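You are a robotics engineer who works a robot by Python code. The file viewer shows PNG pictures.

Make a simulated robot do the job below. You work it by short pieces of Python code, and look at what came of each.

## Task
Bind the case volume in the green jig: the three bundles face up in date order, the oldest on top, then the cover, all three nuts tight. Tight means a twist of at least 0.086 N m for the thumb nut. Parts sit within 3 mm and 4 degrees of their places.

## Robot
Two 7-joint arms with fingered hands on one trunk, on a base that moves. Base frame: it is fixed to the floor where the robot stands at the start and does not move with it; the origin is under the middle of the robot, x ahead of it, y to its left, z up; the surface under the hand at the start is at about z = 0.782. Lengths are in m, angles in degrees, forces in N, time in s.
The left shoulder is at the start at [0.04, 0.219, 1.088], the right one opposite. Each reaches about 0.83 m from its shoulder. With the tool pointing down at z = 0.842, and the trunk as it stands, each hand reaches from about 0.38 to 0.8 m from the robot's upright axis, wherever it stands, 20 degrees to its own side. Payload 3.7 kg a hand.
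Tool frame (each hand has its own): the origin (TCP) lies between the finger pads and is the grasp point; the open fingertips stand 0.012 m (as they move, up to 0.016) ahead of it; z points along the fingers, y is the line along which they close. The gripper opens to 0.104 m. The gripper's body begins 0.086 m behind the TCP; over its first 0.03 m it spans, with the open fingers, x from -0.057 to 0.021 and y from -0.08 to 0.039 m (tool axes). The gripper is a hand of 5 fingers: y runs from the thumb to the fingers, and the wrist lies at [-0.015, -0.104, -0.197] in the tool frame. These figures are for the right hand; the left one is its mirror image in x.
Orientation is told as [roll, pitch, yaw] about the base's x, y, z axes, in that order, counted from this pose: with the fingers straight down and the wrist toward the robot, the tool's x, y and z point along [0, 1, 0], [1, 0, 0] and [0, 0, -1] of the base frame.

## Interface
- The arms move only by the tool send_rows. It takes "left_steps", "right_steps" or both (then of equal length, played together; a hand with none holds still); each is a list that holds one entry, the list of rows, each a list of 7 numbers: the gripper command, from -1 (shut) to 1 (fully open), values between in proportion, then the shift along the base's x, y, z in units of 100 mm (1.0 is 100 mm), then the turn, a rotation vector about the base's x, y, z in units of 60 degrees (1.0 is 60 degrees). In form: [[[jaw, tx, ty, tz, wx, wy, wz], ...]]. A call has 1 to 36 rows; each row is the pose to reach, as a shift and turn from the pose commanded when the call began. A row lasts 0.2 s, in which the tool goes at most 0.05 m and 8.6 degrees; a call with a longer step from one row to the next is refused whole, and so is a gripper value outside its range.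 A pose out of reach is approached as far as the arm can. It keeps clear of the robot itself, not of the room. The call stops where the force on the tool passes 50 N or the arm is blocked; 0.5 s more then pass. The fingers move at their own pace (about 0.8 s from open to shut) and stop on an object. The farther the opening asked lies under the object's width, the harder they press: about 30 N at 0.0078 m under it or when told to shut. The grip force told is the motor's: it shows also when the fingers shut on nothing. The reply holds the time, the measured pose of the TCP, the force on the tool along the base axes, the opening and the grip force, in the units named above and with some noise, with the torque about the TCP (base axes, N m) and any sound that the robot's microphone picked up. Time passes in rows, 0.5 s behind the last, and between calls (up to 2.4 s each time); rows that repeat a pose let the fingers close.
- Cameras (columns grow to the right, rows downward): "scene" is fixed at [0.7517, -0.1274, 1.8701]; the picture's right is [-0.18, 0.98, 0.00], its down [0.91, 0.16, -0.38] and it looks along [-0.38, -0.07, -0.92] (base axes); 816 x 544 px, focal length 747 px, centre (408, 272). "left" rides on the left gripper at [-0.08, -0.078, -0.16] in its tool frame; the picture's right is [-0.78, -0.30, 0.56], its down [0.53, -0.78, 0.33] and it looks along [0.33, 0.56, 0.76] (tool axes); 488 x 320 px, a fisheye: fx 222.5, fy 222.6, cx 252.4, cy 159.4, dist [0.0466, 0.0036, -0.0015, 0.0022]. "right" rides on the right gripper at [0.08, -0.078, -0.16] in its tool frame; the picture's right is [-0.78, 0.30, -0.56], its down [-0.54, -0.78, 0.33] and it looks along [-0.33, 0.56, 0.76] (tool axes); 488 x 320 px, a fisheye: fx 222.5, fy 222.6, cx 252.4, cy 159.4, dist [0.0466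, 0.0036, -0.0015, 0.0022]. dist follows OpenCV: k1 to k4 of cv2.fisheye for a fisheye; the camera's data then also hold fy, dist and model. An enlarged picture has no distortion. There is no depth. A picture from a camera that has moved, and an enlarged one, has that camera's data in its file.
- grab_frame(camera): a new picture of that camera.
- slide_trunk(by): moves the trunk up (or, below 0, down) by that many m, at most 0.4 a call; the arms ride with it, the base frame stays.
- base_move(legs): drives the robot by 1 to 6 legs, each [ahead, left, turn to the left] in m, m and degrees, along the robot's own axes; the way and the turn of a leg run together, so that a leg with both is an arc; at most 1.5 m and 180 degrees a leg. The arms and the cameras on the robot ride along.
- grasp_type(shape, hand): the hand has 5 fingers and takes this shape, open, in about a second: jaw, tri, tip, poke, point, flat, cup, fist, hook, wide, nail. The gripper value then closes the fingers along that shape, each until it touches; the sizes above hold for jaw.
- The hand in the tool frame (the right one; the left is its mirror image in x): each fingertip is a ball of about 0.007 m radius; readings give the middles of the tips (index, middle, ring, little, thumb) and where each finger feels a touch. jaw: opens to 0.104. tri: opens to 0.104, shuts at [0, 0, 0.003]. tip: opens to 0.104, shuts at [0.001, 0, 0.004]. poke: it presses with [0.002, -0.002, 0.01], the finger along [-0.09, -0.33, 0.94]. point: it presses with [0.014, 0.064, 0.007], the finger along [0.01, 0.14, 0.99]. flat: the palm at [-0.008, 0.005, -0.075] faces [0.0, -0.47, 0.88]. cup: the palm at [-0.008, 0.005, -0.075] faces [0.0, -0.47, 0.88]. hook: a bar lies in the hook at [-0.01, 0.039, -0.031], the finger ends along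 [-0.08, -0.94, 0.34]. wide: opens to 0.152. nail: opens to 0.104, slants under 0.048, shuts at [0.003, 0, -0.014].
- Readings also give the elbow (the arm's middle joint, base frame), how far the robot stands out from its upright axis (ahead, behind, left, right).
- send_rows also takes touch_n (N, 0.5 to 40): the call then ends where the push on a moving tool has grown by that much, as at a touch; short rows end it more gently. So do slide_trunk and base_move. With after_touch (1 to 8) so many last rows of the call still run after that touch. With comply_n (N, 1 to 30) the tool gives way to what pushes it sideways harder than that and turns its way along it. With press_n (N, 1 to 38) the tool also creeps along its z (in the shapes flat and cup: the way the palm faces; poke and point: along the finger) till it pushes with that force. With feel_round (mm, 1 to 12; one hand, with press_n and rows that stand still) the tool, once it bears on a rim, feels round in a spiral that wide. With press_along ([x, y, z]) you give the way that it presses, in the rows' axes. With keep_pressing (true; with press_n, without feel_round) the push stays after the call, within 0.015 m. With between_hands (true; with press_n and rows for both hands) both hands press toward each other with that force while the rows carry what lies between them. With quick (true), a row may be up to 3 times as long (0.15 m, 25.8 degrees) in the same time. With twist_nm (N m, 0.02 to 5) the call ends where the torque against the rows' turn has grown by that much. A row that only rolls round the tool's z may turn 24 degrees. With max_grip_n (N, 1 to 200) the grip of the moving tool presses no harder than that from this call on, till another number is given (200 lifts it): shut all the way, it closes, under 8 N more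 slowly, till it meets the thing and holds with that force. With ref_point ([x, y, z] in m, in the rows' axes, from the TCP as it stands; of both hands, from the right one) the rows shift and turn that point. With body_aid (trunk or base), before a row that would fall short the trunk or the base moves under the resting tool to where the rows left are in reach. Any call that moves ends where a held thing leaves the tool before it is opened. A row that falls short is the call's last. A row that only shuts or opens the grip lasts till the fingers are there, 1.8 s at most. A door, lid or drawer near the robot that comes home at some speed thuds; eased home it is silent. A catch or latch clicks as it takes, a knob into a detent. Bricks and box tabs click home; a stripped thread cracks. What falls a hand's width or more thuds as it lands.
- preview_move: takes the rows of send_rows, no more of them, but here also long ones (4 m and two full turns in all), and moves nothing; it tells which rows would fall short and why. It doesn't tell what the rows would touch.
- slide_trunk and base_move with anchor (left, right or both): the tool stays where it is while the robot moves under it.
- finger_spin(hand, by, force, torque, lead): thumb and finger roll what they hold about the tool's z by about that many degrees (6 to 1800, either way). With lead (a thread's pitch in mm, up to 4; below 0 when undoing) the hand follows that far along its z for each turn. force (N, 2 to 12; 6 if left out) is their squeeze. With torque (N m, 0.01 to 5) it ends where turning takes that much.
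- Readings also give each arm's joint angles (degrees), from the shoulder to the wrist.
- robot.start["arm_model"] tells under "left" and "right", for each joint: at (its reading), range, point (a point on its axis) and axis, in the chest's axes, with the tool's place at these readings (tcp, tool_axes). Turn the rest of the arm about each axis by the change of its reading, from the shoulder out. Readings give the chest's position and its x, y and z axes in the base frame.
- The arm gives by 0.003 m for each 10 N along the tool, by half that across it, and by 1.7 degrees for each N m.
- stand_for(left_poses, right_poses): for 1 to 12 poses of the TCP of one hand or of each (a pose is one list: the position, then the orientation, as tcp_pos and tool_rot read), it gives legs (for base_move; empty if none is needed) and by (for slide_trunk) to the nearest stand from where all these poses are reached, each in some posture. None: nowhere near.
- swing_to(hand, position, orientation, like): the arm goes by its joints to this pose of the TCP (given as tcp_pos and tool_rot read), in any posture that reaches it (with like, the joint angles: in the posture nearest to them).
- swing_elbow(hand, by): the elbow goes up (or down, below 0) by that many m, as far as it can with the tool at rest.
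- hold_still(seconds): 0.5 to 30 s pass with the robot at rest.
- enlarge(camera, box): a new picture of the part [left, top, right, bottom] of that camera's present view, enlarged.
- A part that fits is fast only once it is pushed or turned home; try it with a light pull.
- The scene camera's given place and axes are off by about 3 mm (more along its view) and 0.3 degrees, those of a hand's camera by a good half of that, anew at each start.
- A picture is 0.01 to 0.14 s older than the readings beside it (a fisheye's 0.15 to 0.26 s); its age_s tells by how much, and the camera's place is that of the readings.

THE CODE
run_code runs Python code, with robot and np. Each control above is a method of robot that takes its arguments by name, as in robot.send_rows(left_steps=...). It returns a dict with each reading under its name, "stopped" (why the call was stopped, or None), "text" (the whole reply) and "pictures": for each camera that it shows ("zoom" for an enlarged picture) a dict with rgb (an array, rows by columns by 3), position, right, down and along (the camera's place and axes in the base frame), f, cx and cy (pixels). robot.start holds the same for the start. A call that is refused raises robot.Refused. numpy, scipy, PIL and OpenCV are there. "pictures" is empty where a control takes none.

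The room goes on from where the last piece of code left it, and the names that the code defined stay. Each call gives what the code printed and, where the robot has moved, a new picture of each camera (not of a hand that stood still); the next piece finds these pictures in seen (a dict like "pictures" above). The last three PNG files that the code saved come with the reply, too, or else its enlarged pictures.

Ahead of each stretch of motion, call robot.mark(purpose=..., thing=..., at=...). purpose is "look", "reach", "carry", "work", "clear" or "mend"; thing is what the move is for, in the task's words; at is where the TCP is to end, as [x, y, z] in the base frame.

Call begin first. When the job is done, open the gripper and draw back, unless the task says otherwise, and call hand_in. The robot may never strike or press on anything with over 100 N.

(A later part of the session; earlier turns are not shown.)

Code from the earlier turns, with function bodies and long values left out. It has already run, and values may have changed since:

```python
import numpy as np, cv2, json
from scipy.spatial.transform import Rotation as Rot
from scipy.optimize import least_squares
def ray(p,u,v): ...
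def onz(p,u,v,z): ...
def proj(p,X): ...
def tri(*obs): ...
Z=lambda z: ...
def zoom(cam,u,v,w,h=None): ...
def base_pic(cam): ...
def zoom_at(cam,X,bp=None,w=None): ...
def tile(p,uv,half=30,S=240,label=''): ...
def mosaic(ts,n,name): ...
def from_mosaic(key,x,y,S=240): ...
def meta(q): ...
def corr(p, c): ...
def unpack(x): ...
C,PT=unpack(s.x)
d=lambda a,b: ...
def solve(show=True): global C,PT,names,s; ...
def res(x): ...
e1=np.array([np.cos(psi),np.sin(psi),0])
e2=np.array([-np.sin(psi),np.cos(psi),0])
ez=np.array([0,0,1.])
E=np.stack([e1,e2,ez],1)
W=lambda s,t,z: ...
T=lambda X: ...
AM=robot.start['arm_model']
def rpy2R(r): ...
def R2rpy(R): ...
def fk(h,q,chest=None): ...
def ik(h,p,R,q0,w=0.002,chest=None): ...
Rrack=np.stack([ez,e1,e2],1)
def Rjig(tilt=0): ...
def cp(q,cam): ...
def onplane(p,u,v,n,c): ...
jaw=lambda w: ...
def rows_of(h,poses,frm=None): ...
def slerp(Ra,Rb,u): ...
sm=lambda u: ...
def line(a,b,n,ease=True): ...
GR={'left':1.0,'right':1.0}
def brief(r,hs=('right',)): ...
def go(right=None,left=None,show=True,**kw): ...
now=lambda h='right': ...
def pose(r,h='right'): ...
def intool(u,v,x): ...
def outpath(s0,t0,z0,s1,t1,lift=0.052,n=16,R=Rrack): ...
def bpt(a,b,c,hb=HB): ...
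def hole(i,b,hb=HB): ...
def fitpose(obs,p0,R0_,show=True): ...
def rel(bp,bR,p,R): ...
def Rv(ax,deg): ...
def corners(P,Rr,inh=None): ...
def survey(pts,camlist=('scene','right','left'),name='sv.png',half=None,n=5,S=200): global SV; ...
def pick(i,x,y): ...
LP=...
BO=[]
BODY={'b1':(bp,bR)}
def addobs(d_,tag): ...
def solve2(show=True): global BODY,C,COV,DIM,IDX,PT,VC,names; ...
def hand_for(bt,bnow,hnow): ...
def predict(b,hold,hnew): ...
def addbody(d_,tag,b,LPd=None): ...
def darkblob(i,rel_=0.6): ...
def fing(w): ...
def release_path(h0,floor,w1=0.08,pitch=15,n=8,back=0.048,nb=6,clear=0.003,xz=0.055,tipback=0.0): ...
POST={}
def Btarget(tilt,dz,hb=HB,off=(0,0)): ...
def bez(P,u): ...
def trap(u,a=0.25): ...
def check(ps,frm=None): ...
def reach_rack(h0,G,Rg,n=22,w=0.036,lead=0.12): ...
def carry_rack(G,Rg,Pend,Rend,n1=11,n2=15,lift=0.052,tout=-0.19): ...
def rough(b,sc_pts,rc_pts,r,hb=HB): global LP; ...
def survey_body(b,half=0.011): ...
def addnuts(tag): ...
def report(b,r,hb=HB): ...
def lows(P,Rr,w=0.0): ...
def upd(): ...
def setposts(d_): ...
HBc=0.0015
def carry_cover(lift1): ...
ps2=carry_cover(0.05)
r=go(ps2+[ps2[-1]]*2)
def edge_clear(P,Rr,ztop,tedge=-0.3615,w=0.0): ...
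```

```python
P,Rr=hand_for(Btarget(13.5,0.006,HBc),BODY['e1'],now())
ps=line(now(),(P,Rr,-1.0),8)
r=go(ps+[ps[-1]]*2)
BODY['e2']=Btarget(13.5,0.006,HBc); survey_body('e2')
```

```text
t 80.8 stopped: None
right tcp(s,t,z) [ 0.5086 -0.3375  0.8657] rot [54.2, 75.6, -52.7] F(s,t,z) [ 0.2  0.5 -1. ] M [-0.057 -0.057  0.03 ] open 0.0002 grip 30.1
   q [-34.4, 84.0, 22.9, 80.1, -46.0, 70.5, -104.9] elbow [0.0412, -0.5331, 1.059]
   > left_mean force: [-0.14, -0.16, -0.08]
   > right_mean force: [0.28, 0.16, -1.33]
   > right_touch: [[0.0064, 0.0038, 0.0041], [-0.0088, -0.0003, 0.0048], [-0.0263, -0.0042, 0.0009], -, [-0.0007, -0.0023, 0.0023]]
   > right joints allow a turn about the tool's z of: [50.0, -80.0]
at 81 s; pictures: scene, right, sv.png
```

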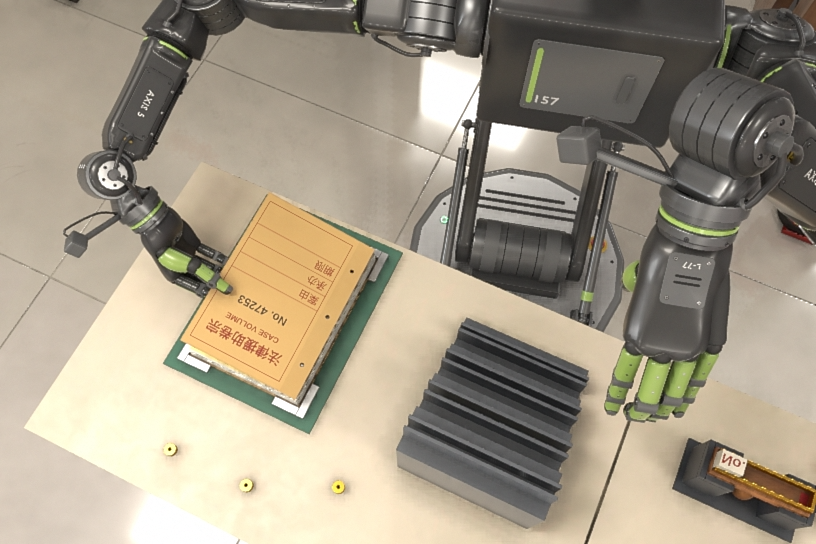

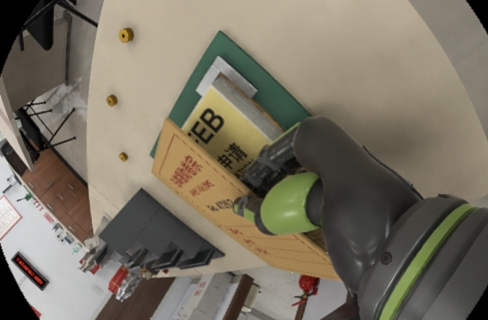

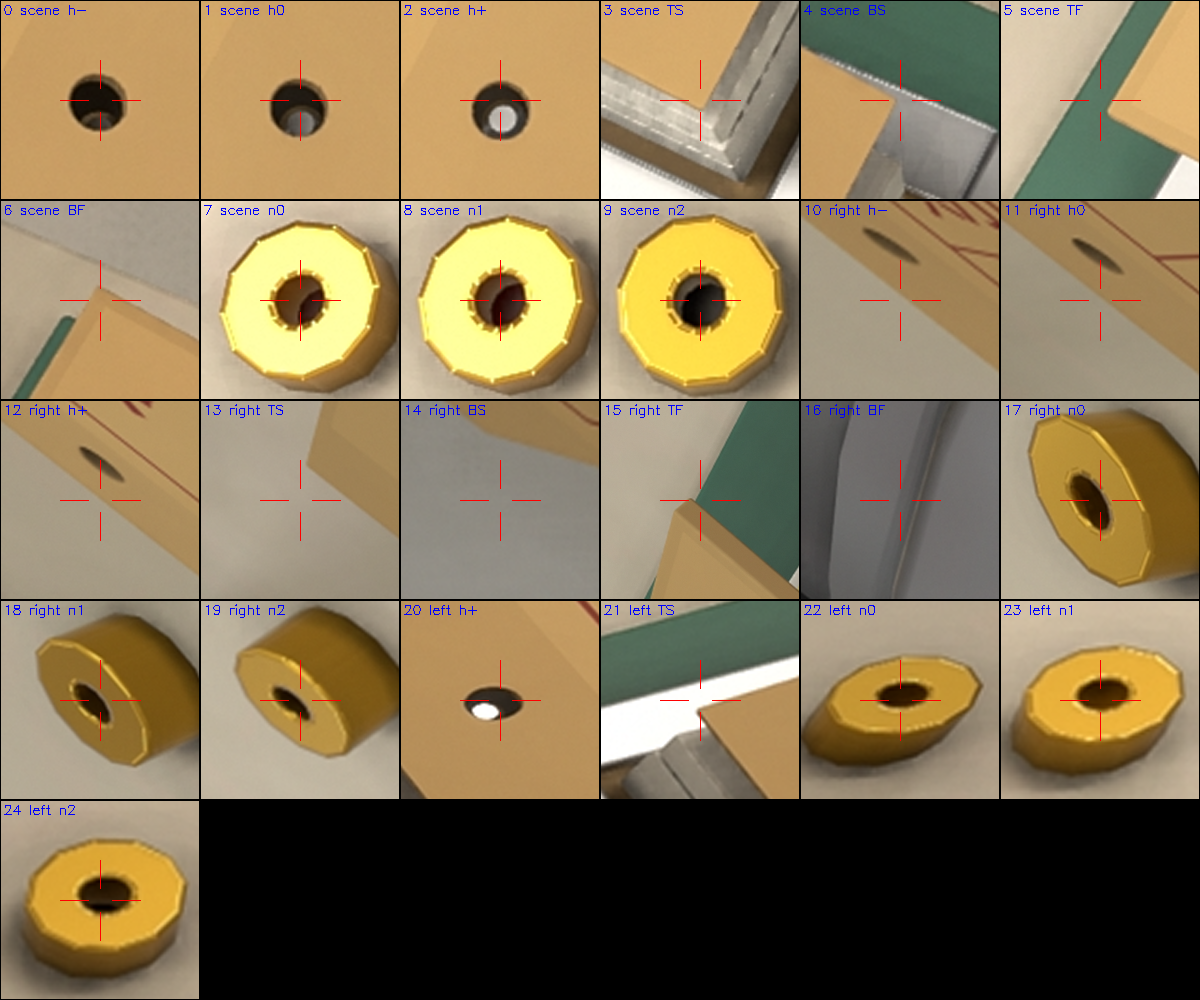

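```python
addbody({0:(97,102),1:(299,107),2:(500,111),3:(706,108),4:(896,101),5:(1106,113),6:(99,287),10:(892,246),11:(1097,256),12:(101,464),13:(306,465),14:(487,434),15:(675,511),20:(493,703),21:(698,712)},'8','e2')
addnuts('8'); solve2(); upd(); report('e2',r,HBc)
for tilt,dz in((14,-0.006),(14.5,-0.006),(15,-0.006)):
    bt=Btarget(tilt,dz,HBc); P,Rr=hand_for(bt,BODY['e2'],pose(r)); print(tilt,dz,T(P),edge_clear(P,Rr,0.812),'spine edge z',(bt[0]+bt[1]@bpt(0,1,1,HBc))[2])
```

```text
nuts {17: [91.0, 101.0], 18: [92.0, 102.0], 19: [91.0, 102.0], 22: [102.0, 94.0], 23: [103.0, 94.0], 24: [105.0, 94.0]}
cost 130.6 dims [-0.1165 -0.2093 -0.1933]
scene [ 0.666  -2.7402 -2.3655] [ 0.3294  0.0041 -0.0592]
right [0.1321 1.0551 0.3795] [-0.0323  0.1485  0.1115]
left [0.3822 1.1165 0.467 ] [-0.0187 -0.1135  0.0513]
right5 [-0.753  -0.6828  0.253 ] [-0.0103 -0.0025 -0.0021]
right6 [-0.8043  0.0738  0.3909] [-0.1029  0.001  -0.1067]
right7 [-0.1043 -1.6214  0.2779] [ 0.002  -0.0643 -0.1084]
right8 [ 0.3398  1.5501 -3.5153] [-0.0798  0.3289  0.4137]
p0 [ 0.3931 -0.1962  0.8233]
p1 [ 0.4731 -0.1962  0.8233]
p2 [ 0.5531 -0.1961  0.8233]
n0 [ 0.7372 -0.3165  0.7904]
n1 [ 0.7342 -0.1928  0.7904]
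n2 [ 0.6811 -0.0744  0.7905]
bbFL [ 0.6045 -0.1786  0.7879]
yelR [ 0.5233 -0.0031  1.1348]
bluR [ 0.5853 -0.0031  1.1798]
covR [ 0.3962 -0.0031  1.0447]
worst [('right8', 'e2', np.int64(201), np.float64(1.33)), ('left8', 'e2', np.int64(205), np.float64(0.99)), ('right4', 'n2', np.int64(64), np.float64(0.85)), ('right8', 'n2', np.int64(87), np.float64(0.7)), ('right8', 'e2', np.int64(200), np.float64(0.59))]
centre in tool [-0.0378 -0.0014  0.0693] turn in tool deg [-6.9848 -3.9198 11.7508] tcp in bundle [ 0.0333  0.0027 -0.0715]
hole underside -1 [ 0.3944 -0.1956  0.8284]  minus post top mm [ 0.0833 -0.3518  5.0093]
hole underside 0 [ 0.4744 -0.1954  0.8274]  minus post top mm [ 0.1669 -0.209   4.0881]
hole underside 1 [ 0.5544 -0.1952  0.8265]  minus post top mm [0.141  0.096  3.1616]
yaw 0.1414020289510809 top end up -0.6680540926701319 spine down 15.684207635309994
14 -0.006 [ 0.5076 -0.3386  0.8518] [np.float64(0.8), np.float64(-0.1), np.float64(7.8), np.float64(5.4)] spine edge z 0.8137047982766816
14.5 -0.006 [ 0.5076 -0.3383  0.8531] [np.float64(2.2), np.float64(1.3), np.float64(9.1), np.float64(6.7)] spine edge z 0.8135779266498601
15 -0.006 [ 0.5076 -0.338   0.8543] [np.float64(3.5), np.float64(2.7), np.float64(10.4), np.float64(8.0)] spine edge z 0.8134513410341389
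at 81 s; pictures: none, as the robot has not moved
```

```python
BO=[o for o in BO if not(o[5]=='e2')]  # moving at the time: keep it out of the calibration
b0=BODY['e2']; solve2(False); upd()
h0=now()
seq=[(15.5,0.002,0),(15.4,0.0,-0.0001),(15.3,-0.002,-0.0003),(15.2,-0.004,-0.0004),(15,-0.006,-0.0004)]
ps=[(*hand_for(Btarget(tl,dz,HBc,off=(0,o)),b0,h0),-1.0) for tl,dz,o in seq]
print(T(ps[-1][0]))
r=go(ps+[ps[-1]]*2,touch_n=4)
BODY['e3']=Btarget(15,-0.006,HBc); bp,bR=BODY['e3']
survey([(k,bp+bR@LP[k]) for k in('h-','h0','h+')],n=4)
print(E.T@now()[1])
```

```text
[ 0.5099 -0.3411  0.8533]
t 82.4 stopped: None
right tcp(s,t,z) [ 0.5094 -0.3409  0.8552] rot [58.3, 75.6, -48.7] F(s,t,z) [-1.1  0.4 -1.1] M [-0.057 -0.057 -0.01 ] open 0.0002 grip 30.2
   q [-33.8, 84.2, 19.5, 79.2, -43.5, 68.8, -108.1] elbow [0.042, -0.5354, 1.0613]
   > left_mean force: [-0.09, -0.06, 0.26]
   > right_mean force: [0.38, 0.73, -1.37]
   > right_touch: [[0.0069, 0.0031, 0.0038], [-0.0104, -0.0001, 0.004], [-0.0269, -0.0041, 0.001], -, [0.0001, -0.0013, 0.0027]]
   > right joints allow a turn about the tool's z of: [40.0, -70.0]
[[ 0.977   0.2057  0.0555]
 [-0.0266 -0.1408  0.9897]
 [ 0.2114 -0.9684 -0.1321]]
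at 82 s; pictures: scene, right, sv.png
```

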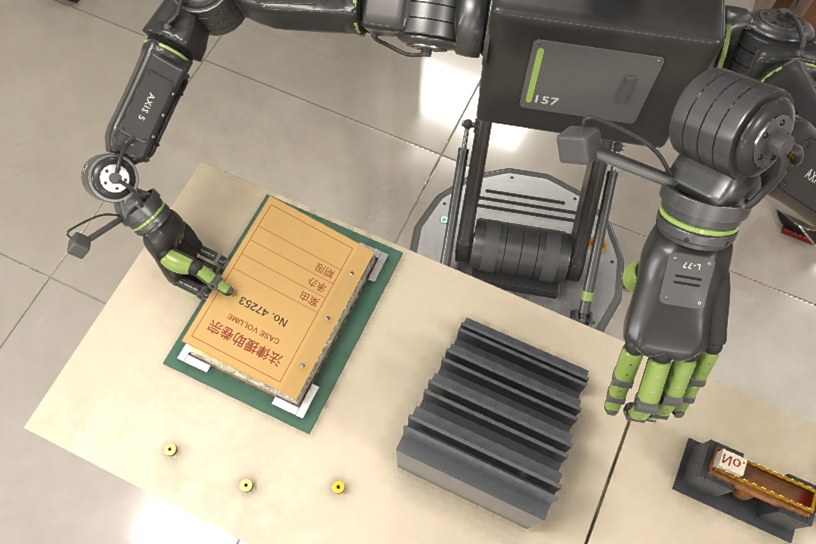

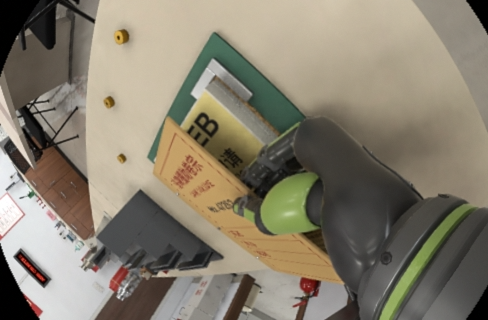

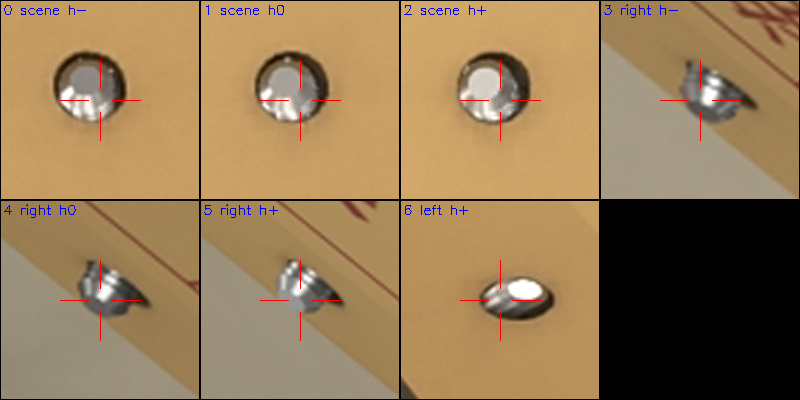

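```python
ps=release_path(now(),0.812,xz=0.01,back=0.042,tipback=0.0,pitch=9,nb=6,clear=0.002)
print([T(q[0]).round(4).tolist() for q in ps])
robot.mark(purpose='clear',thing='cover',at=[float(a) for a in ps[-1][0]])
r=go(ps)
BODY['s4']=Btarget(0,PT['bbFL'][2]+0.024-PT['p1'][2],HBc); bp,bR=BODY['s4']
survey([(k,bp+bR@LP[k]) for k in('TS','BS','TF','BF')]+[(k,POST[k]) for k in('p0','p1','p2')],camlist=('scene','right'),n=7,S=180)
```

```text
[[0.5094, -0.3406, 0.86], [0.5088, -0.3397, 0.8621], [0.5086, -0.3384, 0.8637], [0.509, -0.3368, 0.8649], [0.5097, -0.335, 0.8658], [0.5107, -0.333, 0.8672], [0.5117, -0.3311, 0.8703], [0.5122, -0.3294, 0.8737], [0.5122, -0.3325, 0.8737], [0.5122, -0.3403, 0.8737], [0.5122, -0.3504, 0.8737], [0.5122, -0.3605, 0.8737], [0.5122, -0.3683, 0.8737], [0.5122, -0.3714, 0.8737]]
t 85.6 stopped: None
right tcp(s,t,z) [ 0.5092 -0.3715  0.8759] rot [2.1, 73.9, -107.6] F(s,t,z) [ 0.3 -0.   0. ] M [0.007 0.012 0.05 ] open 0.0814 grip 0.1
   q [-35.0, 87.8, 26.6, 75.9, -52.5, 80.0, -92.1] elbow [0.0521, -0.5362, 1.0782]
   > right joints allow a turn about the tool's z of: [40.0, -90.0]
at 86 s; pictures: scene, right, sv.png
```

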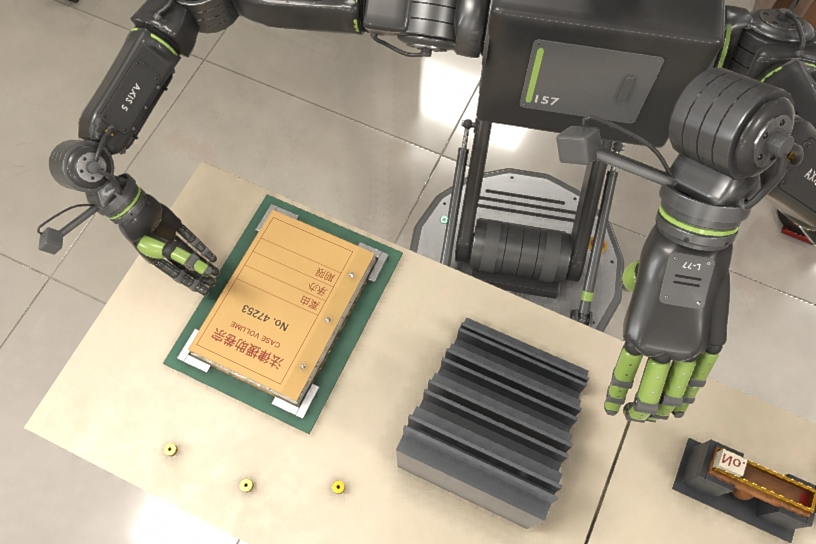

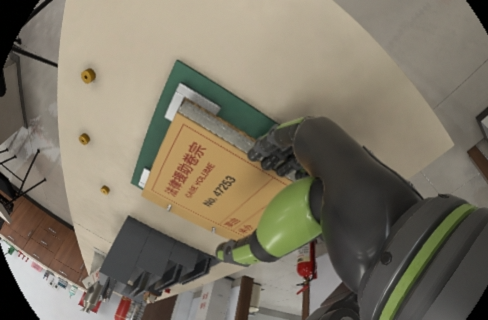

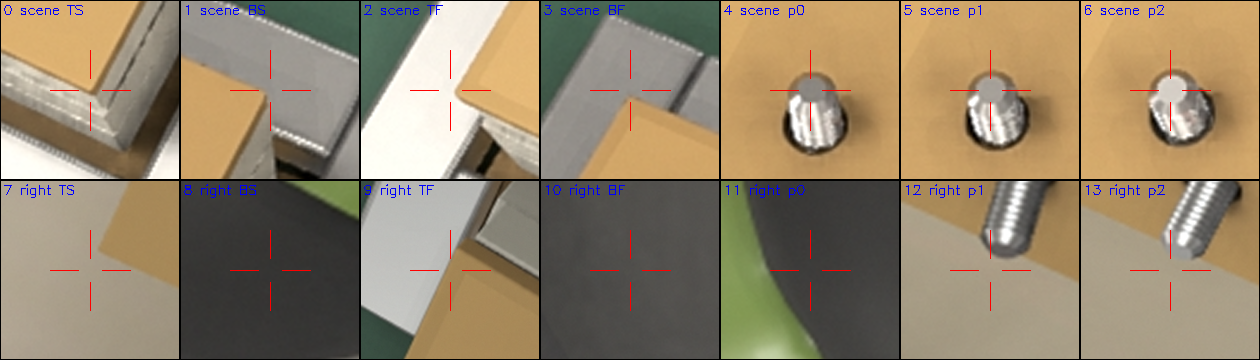

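```python
setposts({4:(810,90),5:(990,90),6:(1171,90)})
survey([('p2',POST['p2']-ez*0.003),('p1',POST['p1']-ez*0.003),('n0',PT['n0']-ez*0.004),('n1',PT['n1']-ez*0.004)],camlist=('right',),n=2,S=500,half=0.012)
for i,k in((0,'p2'),(2,'n0')):
    cam,_,q,uv,hf,S=SV[i]; X=(POST if k[0]=='p' else PT)[k]; qc=cp(q,'right')
    print(k,'px per mm of height',(proj(qc,X+0.001*ez)-proj(qc,X))*S/(2*hf))
def Rdown(yaw): return rpy2R([0,0,yaw])
for nm,P,yw in [('n0',PT['n0'],-15),('n1',PT['n1'],0),('n2',PT['n2'],30),('p2',POST['p2'],0),('p1',POST['p1'],0),('p0',POST['p0'],0),('p0',POST['p0'],20)]:
    print(nm,yw,robot.stand_for(right_poses=[[float(a) for a in P]+[0,0,yw]])['text'])
    q,e=ik('right',P,Rdown(yw),np.array([9,80,10,90,-66,89,-149.])); print('   ',np.round(q),round(e,3))
```

```text
p0 [1.2276 1.0276 0.    ]
p1 [1.1426 1.0091 0.    ]
p2 [1.1425 0.9092 0.    ]
p2 px per mm of height [[-8.7424 16.6373]]
n0 px per mm of height [[-13.3894   4.9364]]
n0 -15 legs: [[0.075, -0.075, 0.0]]
by: 0.0
    [  53.   44.  -31.   54. -135.   61. -170.] 0.0
n1 0 legs: [[0.075, 0.0, 0.0]]
by: 0.0
    [  58.   39.  -43.   58. -129.   60. -172.] 0.0
n2 30 legs: [[0.075, 0.0, 0.0]]
by: 0.0
    [  92.   42. -113.   74.  -90.   32. -172.] 2.418
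p2 0 legs: []
by: 0.0
    [  26.   57.  -21.  113. -134.   77. -148.] 0.0
p1 0 legs: []
by: 0.0
    [   8.   63.  -10.  131. -136.   78. -139.] 0.0
p0 0 legs: []
by: 0.1
    [ -15.   88.   -4.  144. -139.   62. -115.] 1.032
p0 20 legs: []
by: 0.0
    [ -20.   60.   17.  141. -124.   73. -162.] 0.0
at 86 s; pictures: scene, sv.png
```

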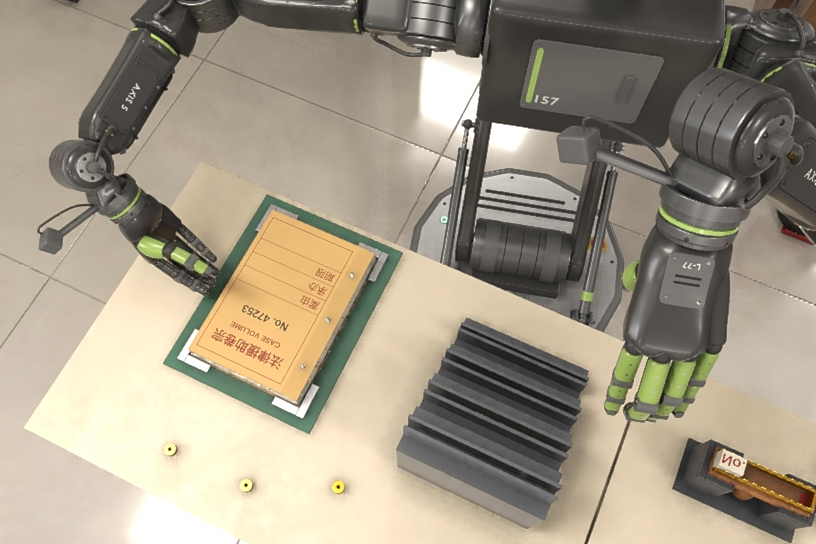

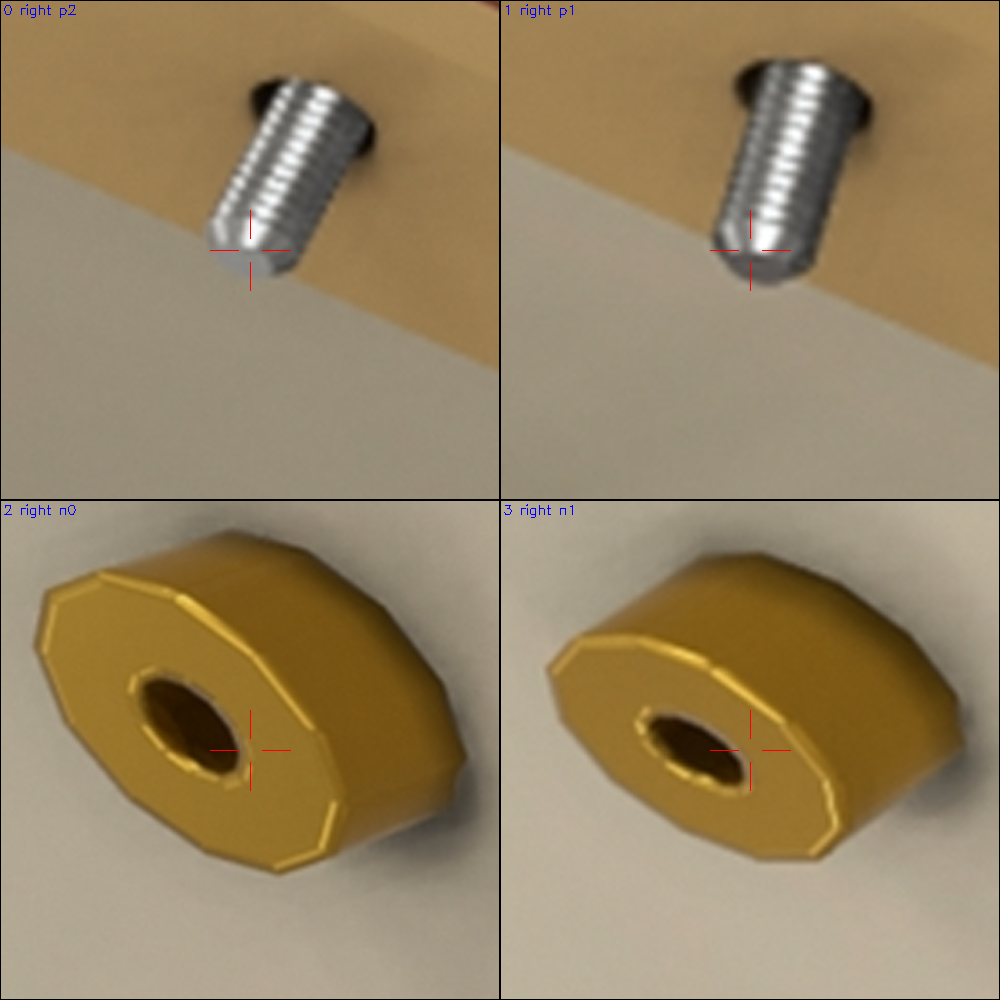

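```python
# pitch by spectrum
cam,_,q,uv,hf,S=SV[1]; qc=cp(q,'right'); kk=S/(2*hf)
from scipy.ndimage import map_coordinates
a_=np.array([312.,70]); b_=np.array([272.,215]); tt=np.linspace(0,1,400)
pts=(a_+np.outer(tt,b_-a_)-S/2)/kk+uv
prof=map_coordinates(q['rgb'].mean(2),[pts[:,1],pts[:,0]],order=3); prof-=np.polyval(np.polyfit(tt,prof,3),tt)
F=np.abs(np.fft.rfft(prof*np.hanning(400),40000)); k=np.argmax(F[400:2000])+400
mm=np.linalg.norm(b_-a_)/np.linalg.norm((proj(qc,POST['p1']-0.003*ez)-proj(qc,POST['p1']-0.004*ez))*kk)
print('pitch',mm/(k/100))
lo,hi=np.array(AM['right']['range']).T
def best_ik(P,Rr,dz=0.0,q0=np.array([30,75,-30,90,-120,70,-140.])):
    ch=np.array(robot.start['chest position'])+[0,0,dz]
    def f(q):
        p_,R_,pts=fk('right',q,ch); m=np.minimum(q-lo,hi-q)
        return np.concatenate([(p_-P)*300,Rot.from_matrix(R_@Rr.T).as_rotvec()*100,0.3*np.exp(-m/12)])
    s=least_squares(f,q0,bounds=(lo,hi)); q=s.x
    return q,np.linalg.norm(s.fun[:6]),np.minimum(q-lo,hi-q).min(),fk('right',q,ch)[2][3]
for dz in (-0.08,0,0.08):
    print('trunk',dz)
    for nm,P,yws in [('n0',PT['n0'],(-45,-30,-15)),('n1',PT['n1'],(-30,-15,0)),('n2',PT['n2'],(10,15,20,30)),('p2',POST['p2'],(-15,0,15)),('p1',POST['p1'],(-15,0,15)),('p0',POST['p0'],(0,15,30))]:
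        for yw in yws:
            q,e,m,el=best_ik(P+ez*0.002,Rdown(yw),dz); print('  ',nm,yw,np.round(q),'err',round(e,2),'margin',round(m),'elbow z',round(el[2],2))
```

```text
pitch 0.792370335578633
trunk -0.08
   n0 -45 [  92.   51.  -99.   59. -117.   65. -118.] err 0.0 margin 47 elbow z 1.01
   n0 -30 [  93.   54. -100.   61. -110.   56. -135.] err 0.0 margin 37 elbow z 1.02
   n0 -15 [  98.   55. -109.   58.  -93.   47. -158.] err 0.0 margin 14 elbow z 1.03
   n1 -30 [  92.   44.  -99.   65. -117.   63. -119.] err 0.0 margin 47 elbow z 1.02
   n1 -15 [  94.   46. -102.   66. -108.   54. -137.] err 0.0 margin 35 elbow z 1.02
   n1 0 [  97.   47. -108.   62.  -91.   46. -161.] err 0.0 margin 11 elbow z 1.03
   n2 10 [ 100.   42. -110.   77.  -99.   46. -148.] err 0.0 margin 24 elbow z 1.04
   n2 15 [ 100.   42. -111.   76.  -93.   43. -157.] err 0.0 margin 15 elbow z 1.05
   n2 20 [  97.   43. -105.   74.  -90.   45. -167.] err 0.01 margin 5 elbow z 1.03
   n2 30 [  97.   45. -105.   78.  -90.   43. -172.] err 8.34 margin 0 elbow z 1.03
   p2 -15 [  99.   71.  -98.  117. -120.   72. -114.] err 0.0 margin 27 elbow z 1.03
   p2 0 [  98.   74.  -97.  115. -113.   63. -133.] err 0.0 margin 29 elbow z 1.02
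   p2 15 [ 112.   75. -113.  111. -100.   52. -155.] err 0.0 margin 17 elbow z 1.04
   p1 -15 [ 102.   79. -100.  134. -122.   78. -106.] err 0.0 margin 10 elbow z 1.02
   p1 0 [  92.   84.  -89.  132. -117.   69. -126.] err 0.0 margin 12 elbow z 1.01
   p1 15 [ 103.   86. -100.  128. -106.   59. -148.] err 0.0 margin 16 elbow z 1.01
   p0 0 [  -6.  139.  -13.  144. -129.   25.  -86.] err 5.57 margin 0 elbow z 1.24
   p0 15 [   4.  126.  -19.  144. -115.   25. -122.] err 0.82 margin 0 elbow z 1.19
   p0 30 [  15.  114.  -25.  140.  -90.   31. -164.] err 0.0 margin 4 elbow z 1.13
trunk 0
   n0 -45 [  84.   49.  -99.   56. -120.   56. -114.] err 0.0 margin 44 elbow z 1.06
   n0 -30 [  83.   52.  -99.   57. -113.   47. -132.] err 0.0 margin 40 elbow z 1.06
   n0 -15 [  88.   53. -110.   54.  -93.   37. -157.] err 0.0 margin 15 elbow z 1.07
   n1 -30 [  85.   42. -100.   62. -121.   55. -115.] err 0.0 margin 43 elbow z 1.06
   n1 -15 [  85.   45. -101.   62. -113.   46. -134.] err 0.0 margin 38 elbow z 1.06
   n1 0 [  89.   45. -111.   59.  -91.   36. -160.] err 0.0 margin 12 elbow z 1.08
   n2 10 [  90.   40. -110.   74. -106.   38. -144.] err 0.0 margin 28 elbow z 1.08
   n2 15 [  93.   40. -115.   72.  -97.   34. -154.] err 0.0 margin 18 elbow z 1.09
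   n2 20 [  91.   40. -112.   71.  -91.   34. -165.] err 0.01 margin 7 elbow z 1.09
   n2 30 [  92.   42. -113.   74.  -90.   32. -172.] err 7.79 margin 0 elbow z 1.09
   p2 -15 [  87.   70. -100.  115. -132.   64. -107.] err 0.0 margin 29 elbow z 1.08
   p2 0 [  84.   73.  -96.  113. -125.   54. -128.] err 0.0 margin 31 elbow z 1.07
   p2 15 [  99.   74. -113.  109. -111.   42. -150.] err 0.0 margin 22 elbow z 1.1
   p1 -15 [  84.   78.  -99.  133. -138.   71.  -99.] err 0.0 margin 11 elbow z 1.08
   p1 0 [  63.   82.  -77.  131. -133.   60. -121.] err 0.0 margin 13 elbow z 1.06
   p1 15 [  86.   85. -100.  127. -121.   48. -141.] err 0.0 margin 17 elbow z 1.08
   p0 0 [ -15.   88.   -3.  144. -138.   62. -115.] err 3.33 margin 0 elbow z 1.07
   p0 15 [  45.   95.  -65.  143. -132.   48. -130.] err 0.0 margin 1 elbow z 1.1
   p0 30 [  -8.  112.  -21.  138. -127.   21. -137.] err 0.0 margin 6 elbow z 1.2
trunk 0.08
   n0 -45 [  75.   43. -100.   46. -121.   47. -112.] err 0.0 margin 43 elbow z 1.1
   n0 -30 [  74.   47.  -99.   47. -113.   38. -131.] err 0.0 margin 41 elbow z 1.1
   n0 -15 [  76.   47. -105.   44.  -90.   30. -161.] err 0.0 margin 11 elbow z 1.11
   n1 -30 [  77.   37. -103.   53. -123.   46. -112.] err 0.0 margin 41 elbow z 1.1
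   n1 -15 [  76.   40. -102.   53. -115.   37. -133.] err 0.0 margin 39 elbow z 1.1
   n1 0 [  78.   40. -108.   49.  -90.   29. -164.] err 0.01 margin 8 elbow z 1.11
   n2 10 [  81.   37. -111.   66. -110.   30. -143.] err 0.0 margin 29 elbow z 1.12
   n2 15 [  84.   36. -117.   65.  -99.   25. -153.] err 0.0 margin 19 elbow z 1.13
   n2 20 [  82.   36. -114.   63.  -90.   25. -168.] err 0.01 margin 4 elbow z 1.12
   n2 30 [  85.   37. -118.   68.  -90.   22. -172.] err 8.46 margin 0 elbow z 1.14
   p2 -15 [  79.   66. -105.  110. -143.   56.  -99.] err 0.0 margin 21 elbow z 1.14
   p2 0 [  64.   70.  -87.  108. -137.   48. -123.] err 0.0 margin 27 elbow z 1.11
   p2 15 [  84.   70. -110.  104. -123.   32. -143.] err 0.0 margin 29 elbow z 1.15
   p1 -15 [  63.   74.  -93.  127. -153.   65.  -94.] err 0.0 margin 11 elbow z 1.12
   p1 0 [   9.   68.  -30.  125. -146.   61. -129.] err 0.0 margin 18 elbow z 1.05
   p1 15 [  44.   80.  -71.  121. -136.   42. -137.] err 0.0 margin 23 elbow z 1.12
   p0 0 [ -21.   52.   -0.  139. -154.   72. -141.] err 0.0 margin 5 elbow z 0.98
   p0 15 [ -26.   70.   -1.  136. -144.   53. -144.] err 0.0 margin 8 elbow z 1.06
   p0 30 [  58.   89.  -93.  132. -136.   31. -147.] err 0.0 margin 12 elbow z 1.16
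at 86 s; pictures: none, as the robot has not moved
```

```python
TZ=PT['n0'][2]-0.010
def arc(h0,P1,R1,g1,n,up0=0.1,up1=0.08,rot=(0.05,0.85)):
    ps=[]
    for i in range(1,n+1):
        u=i/n
        ps.append((bez([h0[0],h0[0]+ez*up0,P1+ez*up1,P1],trap(u,0.3)),slerp(h0[1],R1,trap((u-rot[0])/(rot[1]-rot[0]))),h0[2]+(g1-h0[2])*sm(u/0.8)))
    return ps
Rn=Rdown(-30); Hn=PT['n0'].copy(); Hn[2]=TZ+0.012+0.022
h0=now(); h0=(h0[0],h0[1],1.0)
ps=arc(h0,Hn,Rn,jaw(0.032),23,rot=(0.0,0.9)); check(ps)
pr=robot.preview_move(right_steps=[rows_of('right',ps+[(Hn-ez*0.024,Rn,ps[-1][2])])]); print(pr['text'])
print([round(min(l[2] for l in lows(P,Rr,(g+1)*0.052)),3) for P,Rr,g in ps])
if 'every row is in reach' in pr['text']:
    robot.mark(purpose='reach',thing='thumb nut',at=[float(a) for a in Hn-ez*0.022])
    r=robot.grasp_type(shape='tip',hand='right'); GR['right']=1.0; print(r['right_fingertips'])
    r=go(ps); print(r['right_fingertips'])
```

```text
rows 23 max step 0.0228 6.69
right hand would fall short: row 24 (row 24: joint 1, 2 at its end (1 is at the shoulder); short by 0.025 m and 0.0 degrees; another posture of the arm reaches the last pose; with body_aid the robot looks for a place from which the rows are in reach)
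right fingertips at the last pose, as now bent (base frame): [[0.674, -0.512, 0.787], [0.666, -0.526, 0.787], [0.658, -0.541, 0.792], [0.651, -0.554, 0.807], [0.589, -0.469, 0.788]]
[0.807, 0.812, 0.82, 0.83, 0.842, 0.854, 0.865, 0.874, 0.88, 0.883, 0.884, 0.883, 0.879, 0.873, 0.865, 0.856, 0.846, 0.836, 0.828, 0.821, 0.816, 0.813, 0.812]
at 86 s; pictures: scene
```

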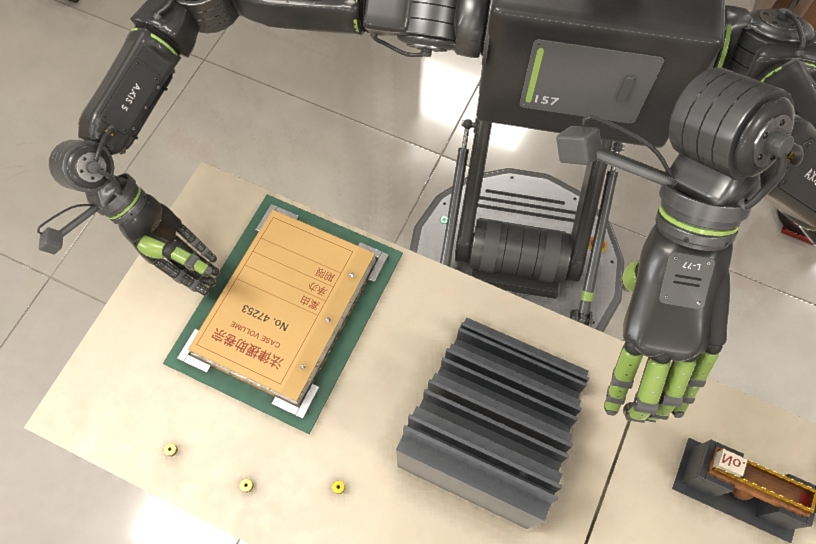

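```python
def via_path(h0,P1,R1,g1,Rv_,n=24,up0=0.1,up1=0.08):
    ps=[]
    for i in range(1,n+1):
        u=i/n; v=trap(u/0.92,0.2)
        Rr=slerp(slerp(h0[1],Rv_,v),slerp(Rv_,R1,v),v)
        ps.append((bez([h0[0],h0[0]+ez*up0,P1+ez*up1,P1],trap(u,0.3)),Rr,h0[2]+(g1-h0[2])*sm(u/0.8)))
    return ps
tail=lambda Rn_,g:[(Hn-ez*0.024,Rn_,g),(Hn+ez*0.06,Rn_,g),(POST['p2']+ez*0.03,Rdown(0),g),(POST['p2'],Rdown(0),g),(POST['p2']+ez*0.05,Rdown(0),g),(PT['n1'],Rdown(-15),g),(PT['n2']+ez*0.03,Rdown(15),g),(PT['n2'],Rdown(15),g)]
cands={}
cands['late']=arc(h0,Hn,Rn,jaw(0.032),23,rot=(0.2,0.95))
cands['low']=arc(h0,Hn,Rn,jaw(0.032),23,up0=0.05,up1=0.04,rot=(0.1,0.95))
cands['via']=via_path(h0,Hn,Rn,jaw(0.032),Rv(ez,-40)@Rv(e1,-35)@Rv(e2,25)@Rrack)
cands['via2']=via_path(h0,Hn,Rn,jaw(0.032),Rv(ez,-50)@Rv(e1,-20)@Rv(e2,30)@Rrack)
for k,ps in cands.items():
    check(ps); print(k,robot.preview_move(right_steps=[rows_of('right',ps+tail(Rn,ps[-1][2]))])['text'].split('\n')[0])
```

```text
rows 23 max step 0.0228 8.03
late right hand would fall short: row 24, 29, 30, 31 (row 24: joint 1, 2 at its end (1 is at the shoulder); short by 0.025 m and 0.0 degrees; another posture of the arm reaches the last pose; with body_aid the robot looks for a place from which the rows are in reach)
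rows 23 max step 0.0223 7.09
low right hand would fall short: row 24, 29, 30, 31 (row 24: joint 1, 2 at its end (1 is at the shoulder); short by 0.025 m and 0.0 degrees; another posture of the arm reaches the last pose; with body_aid the robot looks for a place from which the rows are in reach)
rows 24 max step 0.0218 7.33
via right hand would fall short: row 25, 30, 31, 32 (row 25: joint 1, 2 at its end (1 is at the shoulder); short by 0.025 m and 0.0 degrees; another posture of the arm reaches the last pose; with body_aid the robot looks for a place from which the rows are in reach)
rows 24 max step 0.0218 8.93
via2 right hand would fall short: row 25, 30, 31, 32 (row 25: joint 1, 2 at its end (1 is at the shoulder); short by 0.025 m and 0.0 degrees; another posture of the arm reaches the last pose; with body_aid the robot looks for a place from which the rows are in reach)
at 86 s; pictures: scene
```

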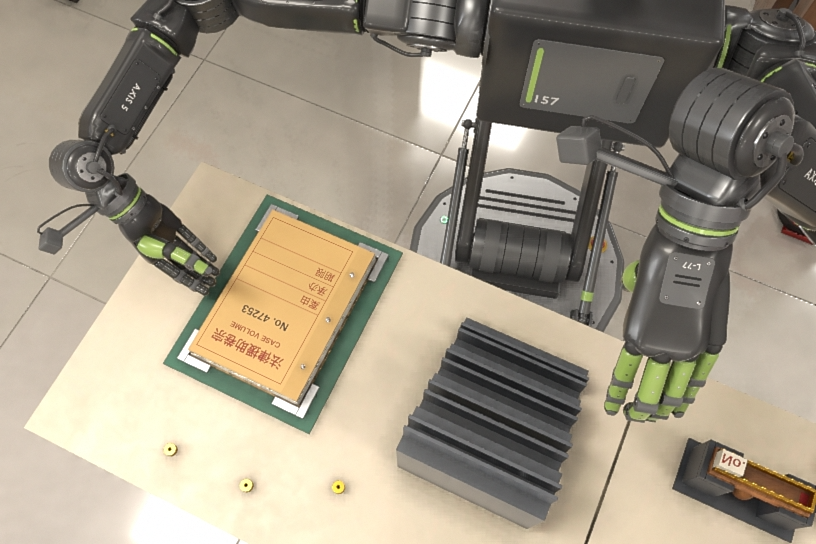

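```python
for dz in (0.08,0.1):
  for up0 in (0.0,0.03):
    h1=(h0[0]+ez*dz,h0[1],1.0)
    ps=arc(h1,Hn,Rn,jaw(0.032),23,up0=up0,up1=0.1,rot=(0.0,0.9)); g=ps[-1][2]
    full=ps+tail(Rn,g)+[(POST['p0']+ez*0.05,Rdown(15),g),(POST['p0'],Rdown(15),g),(POST['p0'],Rdown(-5),g)]
    print(dz,up0,robot.preview_move(right_steps=[rows_of('right',full,frm=h1[:2])] if False else [rows_of('right',[(P-ez*dz,Rr,g_) for P,Rr,g_ in full])])['text'].split('\n')[0])
```

```text
0.08 0.0 right hand would fall short: row 16, 17, 18, 19, 20, 21, 22, 23, 24, 25, 29, 30, 31, 32 (row 16: joint 1, 2 at its end (1 is at the shoulder); short by 0.005 m and 2.0 degrees; another posture of the arm reaches the last pose; with body_aid the robot looks for a place from which the rows are in reach)
0.08 0.03 right hand would fall short: row 17, 18, 19, 20, 21, 22, 23, 24, 25, 29, 30, 31, 32 (row 17: joint 1, 2 at its end (1 is at the shoulder); short by 0.021 m and 5.0 degrees; another posture of the arm reaches the last pose; with body_aid the robot looks for a place from which the rows are in reach)
0.1 0.0 right hand would fall short: row 16, 17, 18, 19, 20, 21, 22, 23, 24, 25, 29, 30, 31, 32, 33, 34 (row 16: joint 1, 2 at its end (1 is at the shoulder); short by 0.02 m and 6.0 degrees; another posture of the arm reaches the last pose; with body_aid the robot looks for a place from which the rows are in reach)
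0.1 0.03 right hand would fall short: row 16, 17, 18, 19, 20, 21, 22, 23, 24, 25, 29, 30, 31, 32, 33, 34 (row 16: joint 1 at its end (1 is at the shoulder); short by 0.019 m and 5.0 degrees; another posture of the arm reaches the last pose; with body_aid the robot looks for a place from which the rows are in reach)
at 86 s; pictures: scene
```

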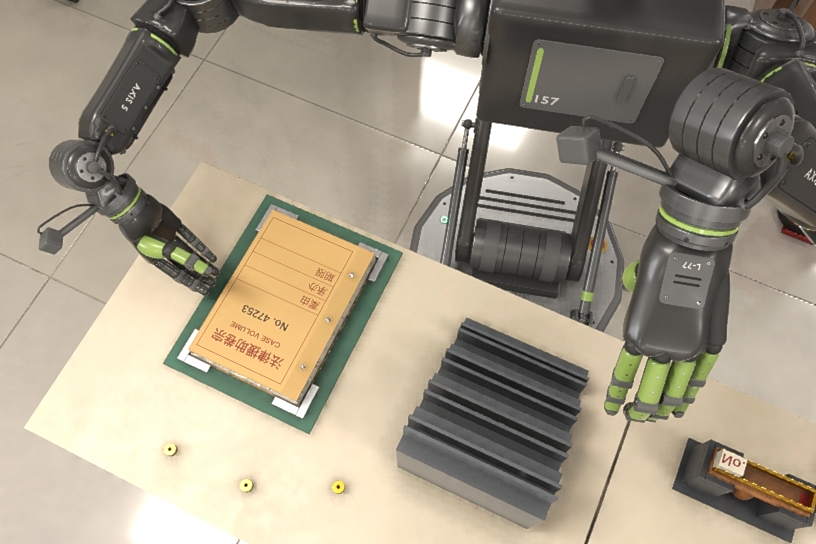

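```python
qn=np.array(r['right_joint angles']); ch=np.array(r['chest position'])+[0,0,0.08]
Hh=Hn+ez*0.03
hp=[np.array(v) for v in [(0.006,0.066,0.01),(-0.045,0.066,0),(0,-0.066,0.01),(-0.011,0.074,-0.02),(0.1,-0.09,-0.16),(-0.058,0.04,-0.09)]]
for q0 in ([45,40,-25,47,-135,55,-155],[58,44,-60,47,-125,45,-145],[74,47,-99,47,-113,38,-131]):
    q1,e=ik('right',Hh,Rn,np.array(q0,float),chest=ch); print(np.round(q1),e,fk('right',q1,ch)[2][3])
    for u in np.linspace(0,1,7):
        P,Rr,pts=fk('right',qn+(q1-qn)*u,ch); print('   ',T(P).round(3),'lowest',round(min((P+Rr@v)[2] for v in hp),3))
```

```text
[  51.   41.  -31.   55. -148.   62. -150.] 9.467528406086922e-08 [ 0.2425 -0.421   1.0274]
    [ 0.509 -0.371  0.958] lowest 0.892
    [ 0.514 -0.422  0.908] lowest 0.841
    [ 0.526 -0.442  0.853] lowest 0.788
    [ 0.553 -0.435  0.805] lowest 0.747
    [ 0.599 -0.406  0.779] lowest 0.734
    [ 0.662 -0.364  0.789] lowest 0.762
    [ 0.737 -0.317  0.845] lowest 0.835
[  62.   49.  -62.   55. -132.   55. -139.] 1.1307544855479378e-07 [ 0.2421 -0.4472  1.0738]
    [ 0.509 -0.371  0.958] lowest 0.892
    [ 0.513 -0.414  0.901] lowest 0.835
    [ 0.524 -0.426  0.842] lowest 0.777
    [ 0.551 -0.412  0.794] lowest 0.735
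    [ 0.596 -0.382  0.77 ] lowest 0.722
    [ 0.66  -0.348  0.784] lowest 0.755
    [ 0.737 -0.317  0.845] lowest 0.835
[  80.   51.  -99.   55. -114.   44. -131.] 7.62238102102945e-08 [ 0.2531 -0.4533  1.1278]
    [ 0.509 -0.371  0.958] lowest 0.892
    [ 0.511 -0.405  0.889] lowest 0.824
    [ 0.521 -0.402  0.821] lowest 0.756
    [ 0.547 -0.374  0.769] lowest 0.708
    [ 0.592 -0.34   0.749] lowest 0.697
    [ 0.657 -0.318  0.77 ] lowest 0.738
    [ 0.737 -0.317  0.845] lowest 0.835
at 86 s; pictures: none, as the robot has not moved
```

```python
for dz in (0.08,0.11):
  for up0 in (0.05,0.1):
    ps=arc(h0,Hn,Rn,jaw(0.032),21,up0=up0,up1=0.06,rot=(0.0,0.9)); g=ps[-1][2]
    full=[(h0[0]+ez*dz/2,h0[1],1.0),h0]+ps+tail(Rn,g)+[(POST['p0']+ez*0.05,Rdown(15),g),(POST['p0'],Rdown(15),g),(POST['p0'],Rdown(-5),g)]
    print(dz,up0,robot.preview_move(right_steps=[rows_of('right',[(P-ez*dz,Rr,g_) for P,Rr,g_ in full])])['text'].split('\n')[0])
```

```text
0.08 0.05 right hand would fall short: row 16, 17, 18, 19, 20, 21, 22, 23, 24, 25, 29, 30, 31, 32 (row 16: joint 1, 2 at its end (1 is at the shoulder); short by 0.012 m and 4.0 degrees; another posture of the arm reaches the last pose; with body_aid the robot looks for a place from which the rows are in reach)
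0.08 0.1 right hand would fall short: row 16, 17, 18, 19, 20, 21, 22, 23, 24, 25, 29, 30, 31, 32 (row 16: joint 1 at its end (1 is at the shoulder); short by 0.006 m and 2.0 degrees; another posture of the arm reaches the last pose; with body_aid the robot looks for a place from which the rows are in reach)
0.11 0.05 right hand would fall short: row 15, 16, 17, 18, 19, 20, 21, 22, 23, 24, 25, 26, 29, 30, 31, 32, 33, 34 (row 15: joint 1 at its end (1 is at the shoulder); short by 0.024 m and 7.0 degrees; another posture of the arm reaches the last pose; with body_aid the robot looks for a place from which the rows are in reach)
0.11 0.1 right hand would fall short: row 15, 16, 17, 18, 19, 20, 21, 22, 23, 24, 25, 26, 29, 30, 31, 32, 33, 34 (row 15: joint 1 at its end (1 is at the shoulder); short by 0.01 m and 3.0 degrees; another posture of the arm reaches the last pose; with body_aid the robot looks for a place from which the rows are in reach)
at 86 s; pictures: scene
```

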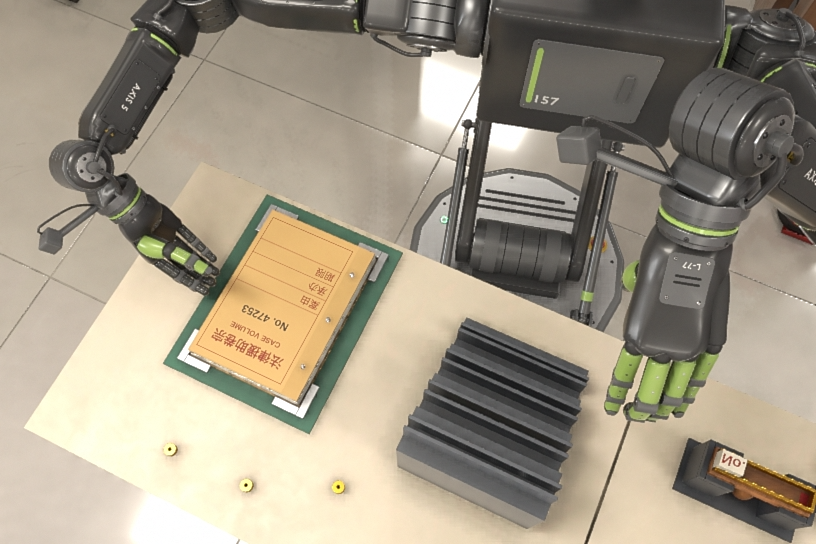

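```python
robot.mark(purpose='reach',thing='thumb nut',at=[float(a) for a in Hn-ez*0.022])
r=robot.swing_elbow(hand='right',by=-0.12); brief(r)
h0=now(); h0=(h0[0],h0[1],1.0)
for up0 in (0.1,0.06):
    ps=arc(h0,Hn,Rn,jaw(0.032),22,up0=up0,up1=0.06,rot=(0.0,0.9)); g=ps[-1][2]
    full=ps+tail(Rn,g)+[(POST['p0']+ez*0.05,Rdown(20),g),(POST['p0'],Rdown(20),g)]
    print(up0,robot.preview_move(right_steps=[rows_of('right',full)])['text'].split('\n')[0])
```

```text
t 87.2 stopped: None
right tcp(s,t,z) [ 0.5092 -0.371   0.8757] rot [1.8, 73.8, -107.9] F(s,t,z) [ 1.2  0.2 -0.6] M [0.014 0.024 0.02 ] open 0.0814 grip 0.1
   q [4.8, 64.9, 20.2, 76.0, -83.7, 103.7, -82.5] elbow [0.0688, -0.5066, 0.9616]
0.1 every row is in reach
0.06 every row is in reach
at 87 s; pictures: scene
```

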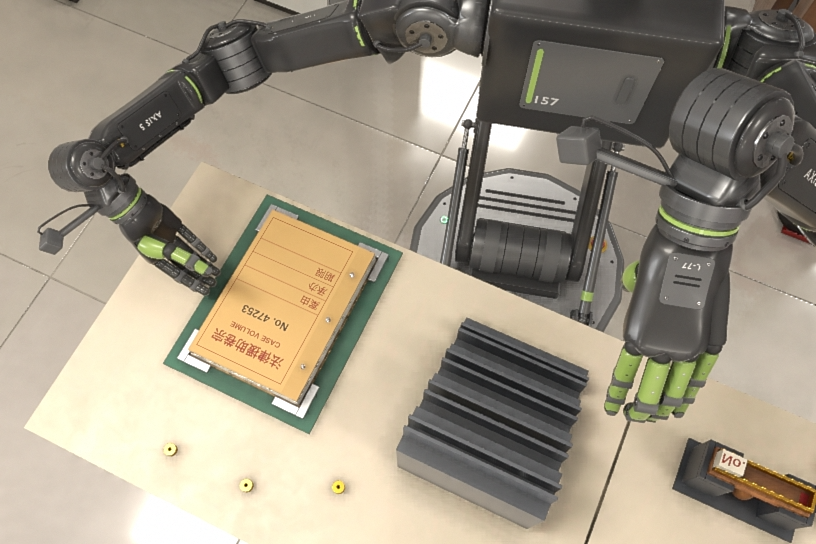

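```python
ps=arc(h0,Hn,Rn,jaw(0.032),22,up0=0.1,up1=0.06,rot=(0.0,0.9)); check(ps)
print([(round(T(P)[1],3),round(T(P)[0],3),round(min(l[2] for l in lows(P,Rr,(g+1)*0.052)),3)) for P,Rr,g in ps])
r=robot.grasp_type(shape='tip',hand='right'); GR['right']=1.0; print(r['right_fingertips'])
r=go(ps); print(r['right_fingertips'])
Q=zoom('right',225,195,110,110)
Q2=zoom_at('scene',Hn)
```

```text
rows 22 max step 0.024 7.0
[(np.float64(-0.371), np.float64(0.512), 0.808), (np.float64(-0.371), np.float64(0.512), 0.813), (np.float64(-0.371), np.float64(0.513), 0.821), (np.float64(-0.37), np.float64(0.516), 0.832), (np.float64(-0.369), np.float64(0.522), 0.844), (np.float64(-0.367), np.float64(0.531), 0.856), (np.float64(-0.363), np.float64(0.545), 0.866), (np.float64(-0.359), np.float64(0.562), 0.873), (np.float64(-0.354), np.float64(0.582), 0.876), (np.float64(-0.349), np.float64(0.603), 0.877), (np.float64(-0.344), np.float64(0.625), 0.876), (np.float64(-0.339), np.float64(0.646), 0.872), (np.float64(-0.334), np.float64(0.667), 0.867), (np.float64(-0.329), np.float64(0.687), 0.859), (np.float64(-0.325), np.float64(0.704), 0.85), (np.float64(-0.321), np.float64(0.718), 0.841), (np.float64(-0.319), np.float64(0.728), 0.833), (np.float64(-0.318), np.float64(0.733), 0.825), (np.float64(-0.317), np.float64(0.736), 0.82), (np.float64(-0.317), np.float64(0.737), 0.815), (np.float64(-0.317), np.float64(0.737), 0.813), (np.float64(-0.317), np.float64(0.737), 0.812)]
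[[0.0008, 0.0583, 0.002], [-0.0088, -0.0043, -0.0418], [-0.0251, -0.0076, -0.0511], [-0.0358, -0.0081, -0.0576], [-0.0002, -0.0592, 0.0015]]
t 93.0 stopped: None
right tcp(s,t,z) [ 0.7346 -0.3154  0.8138] rot [0.0, 0.0, -30.0] F(s,t,z) [-0.4  0.5  0.3] M [ 0.015 -0.017 -0.05 ] open 0.0313 grip 0.0
   q [57.2, 46.9, -40.3, 60.6, -141.2, 67.3, -145.9] elbow [0.2364, -0.4397, 0.9797]
   > right joints allow a turn about the tool's z of: [60.0, -20.0]
[[0.0, 0.0234, 0.0038], [-0.0094, -0.0029, -0.0469], [-0.0249, -0.0074, -0.0543], [-0.0379, -0.0079, -0.0623], [-0.0004, -0.0237, 0.0025]]
at 93 s; pictures: scene, right, 544_zoom.png, 546_zoom.png
```

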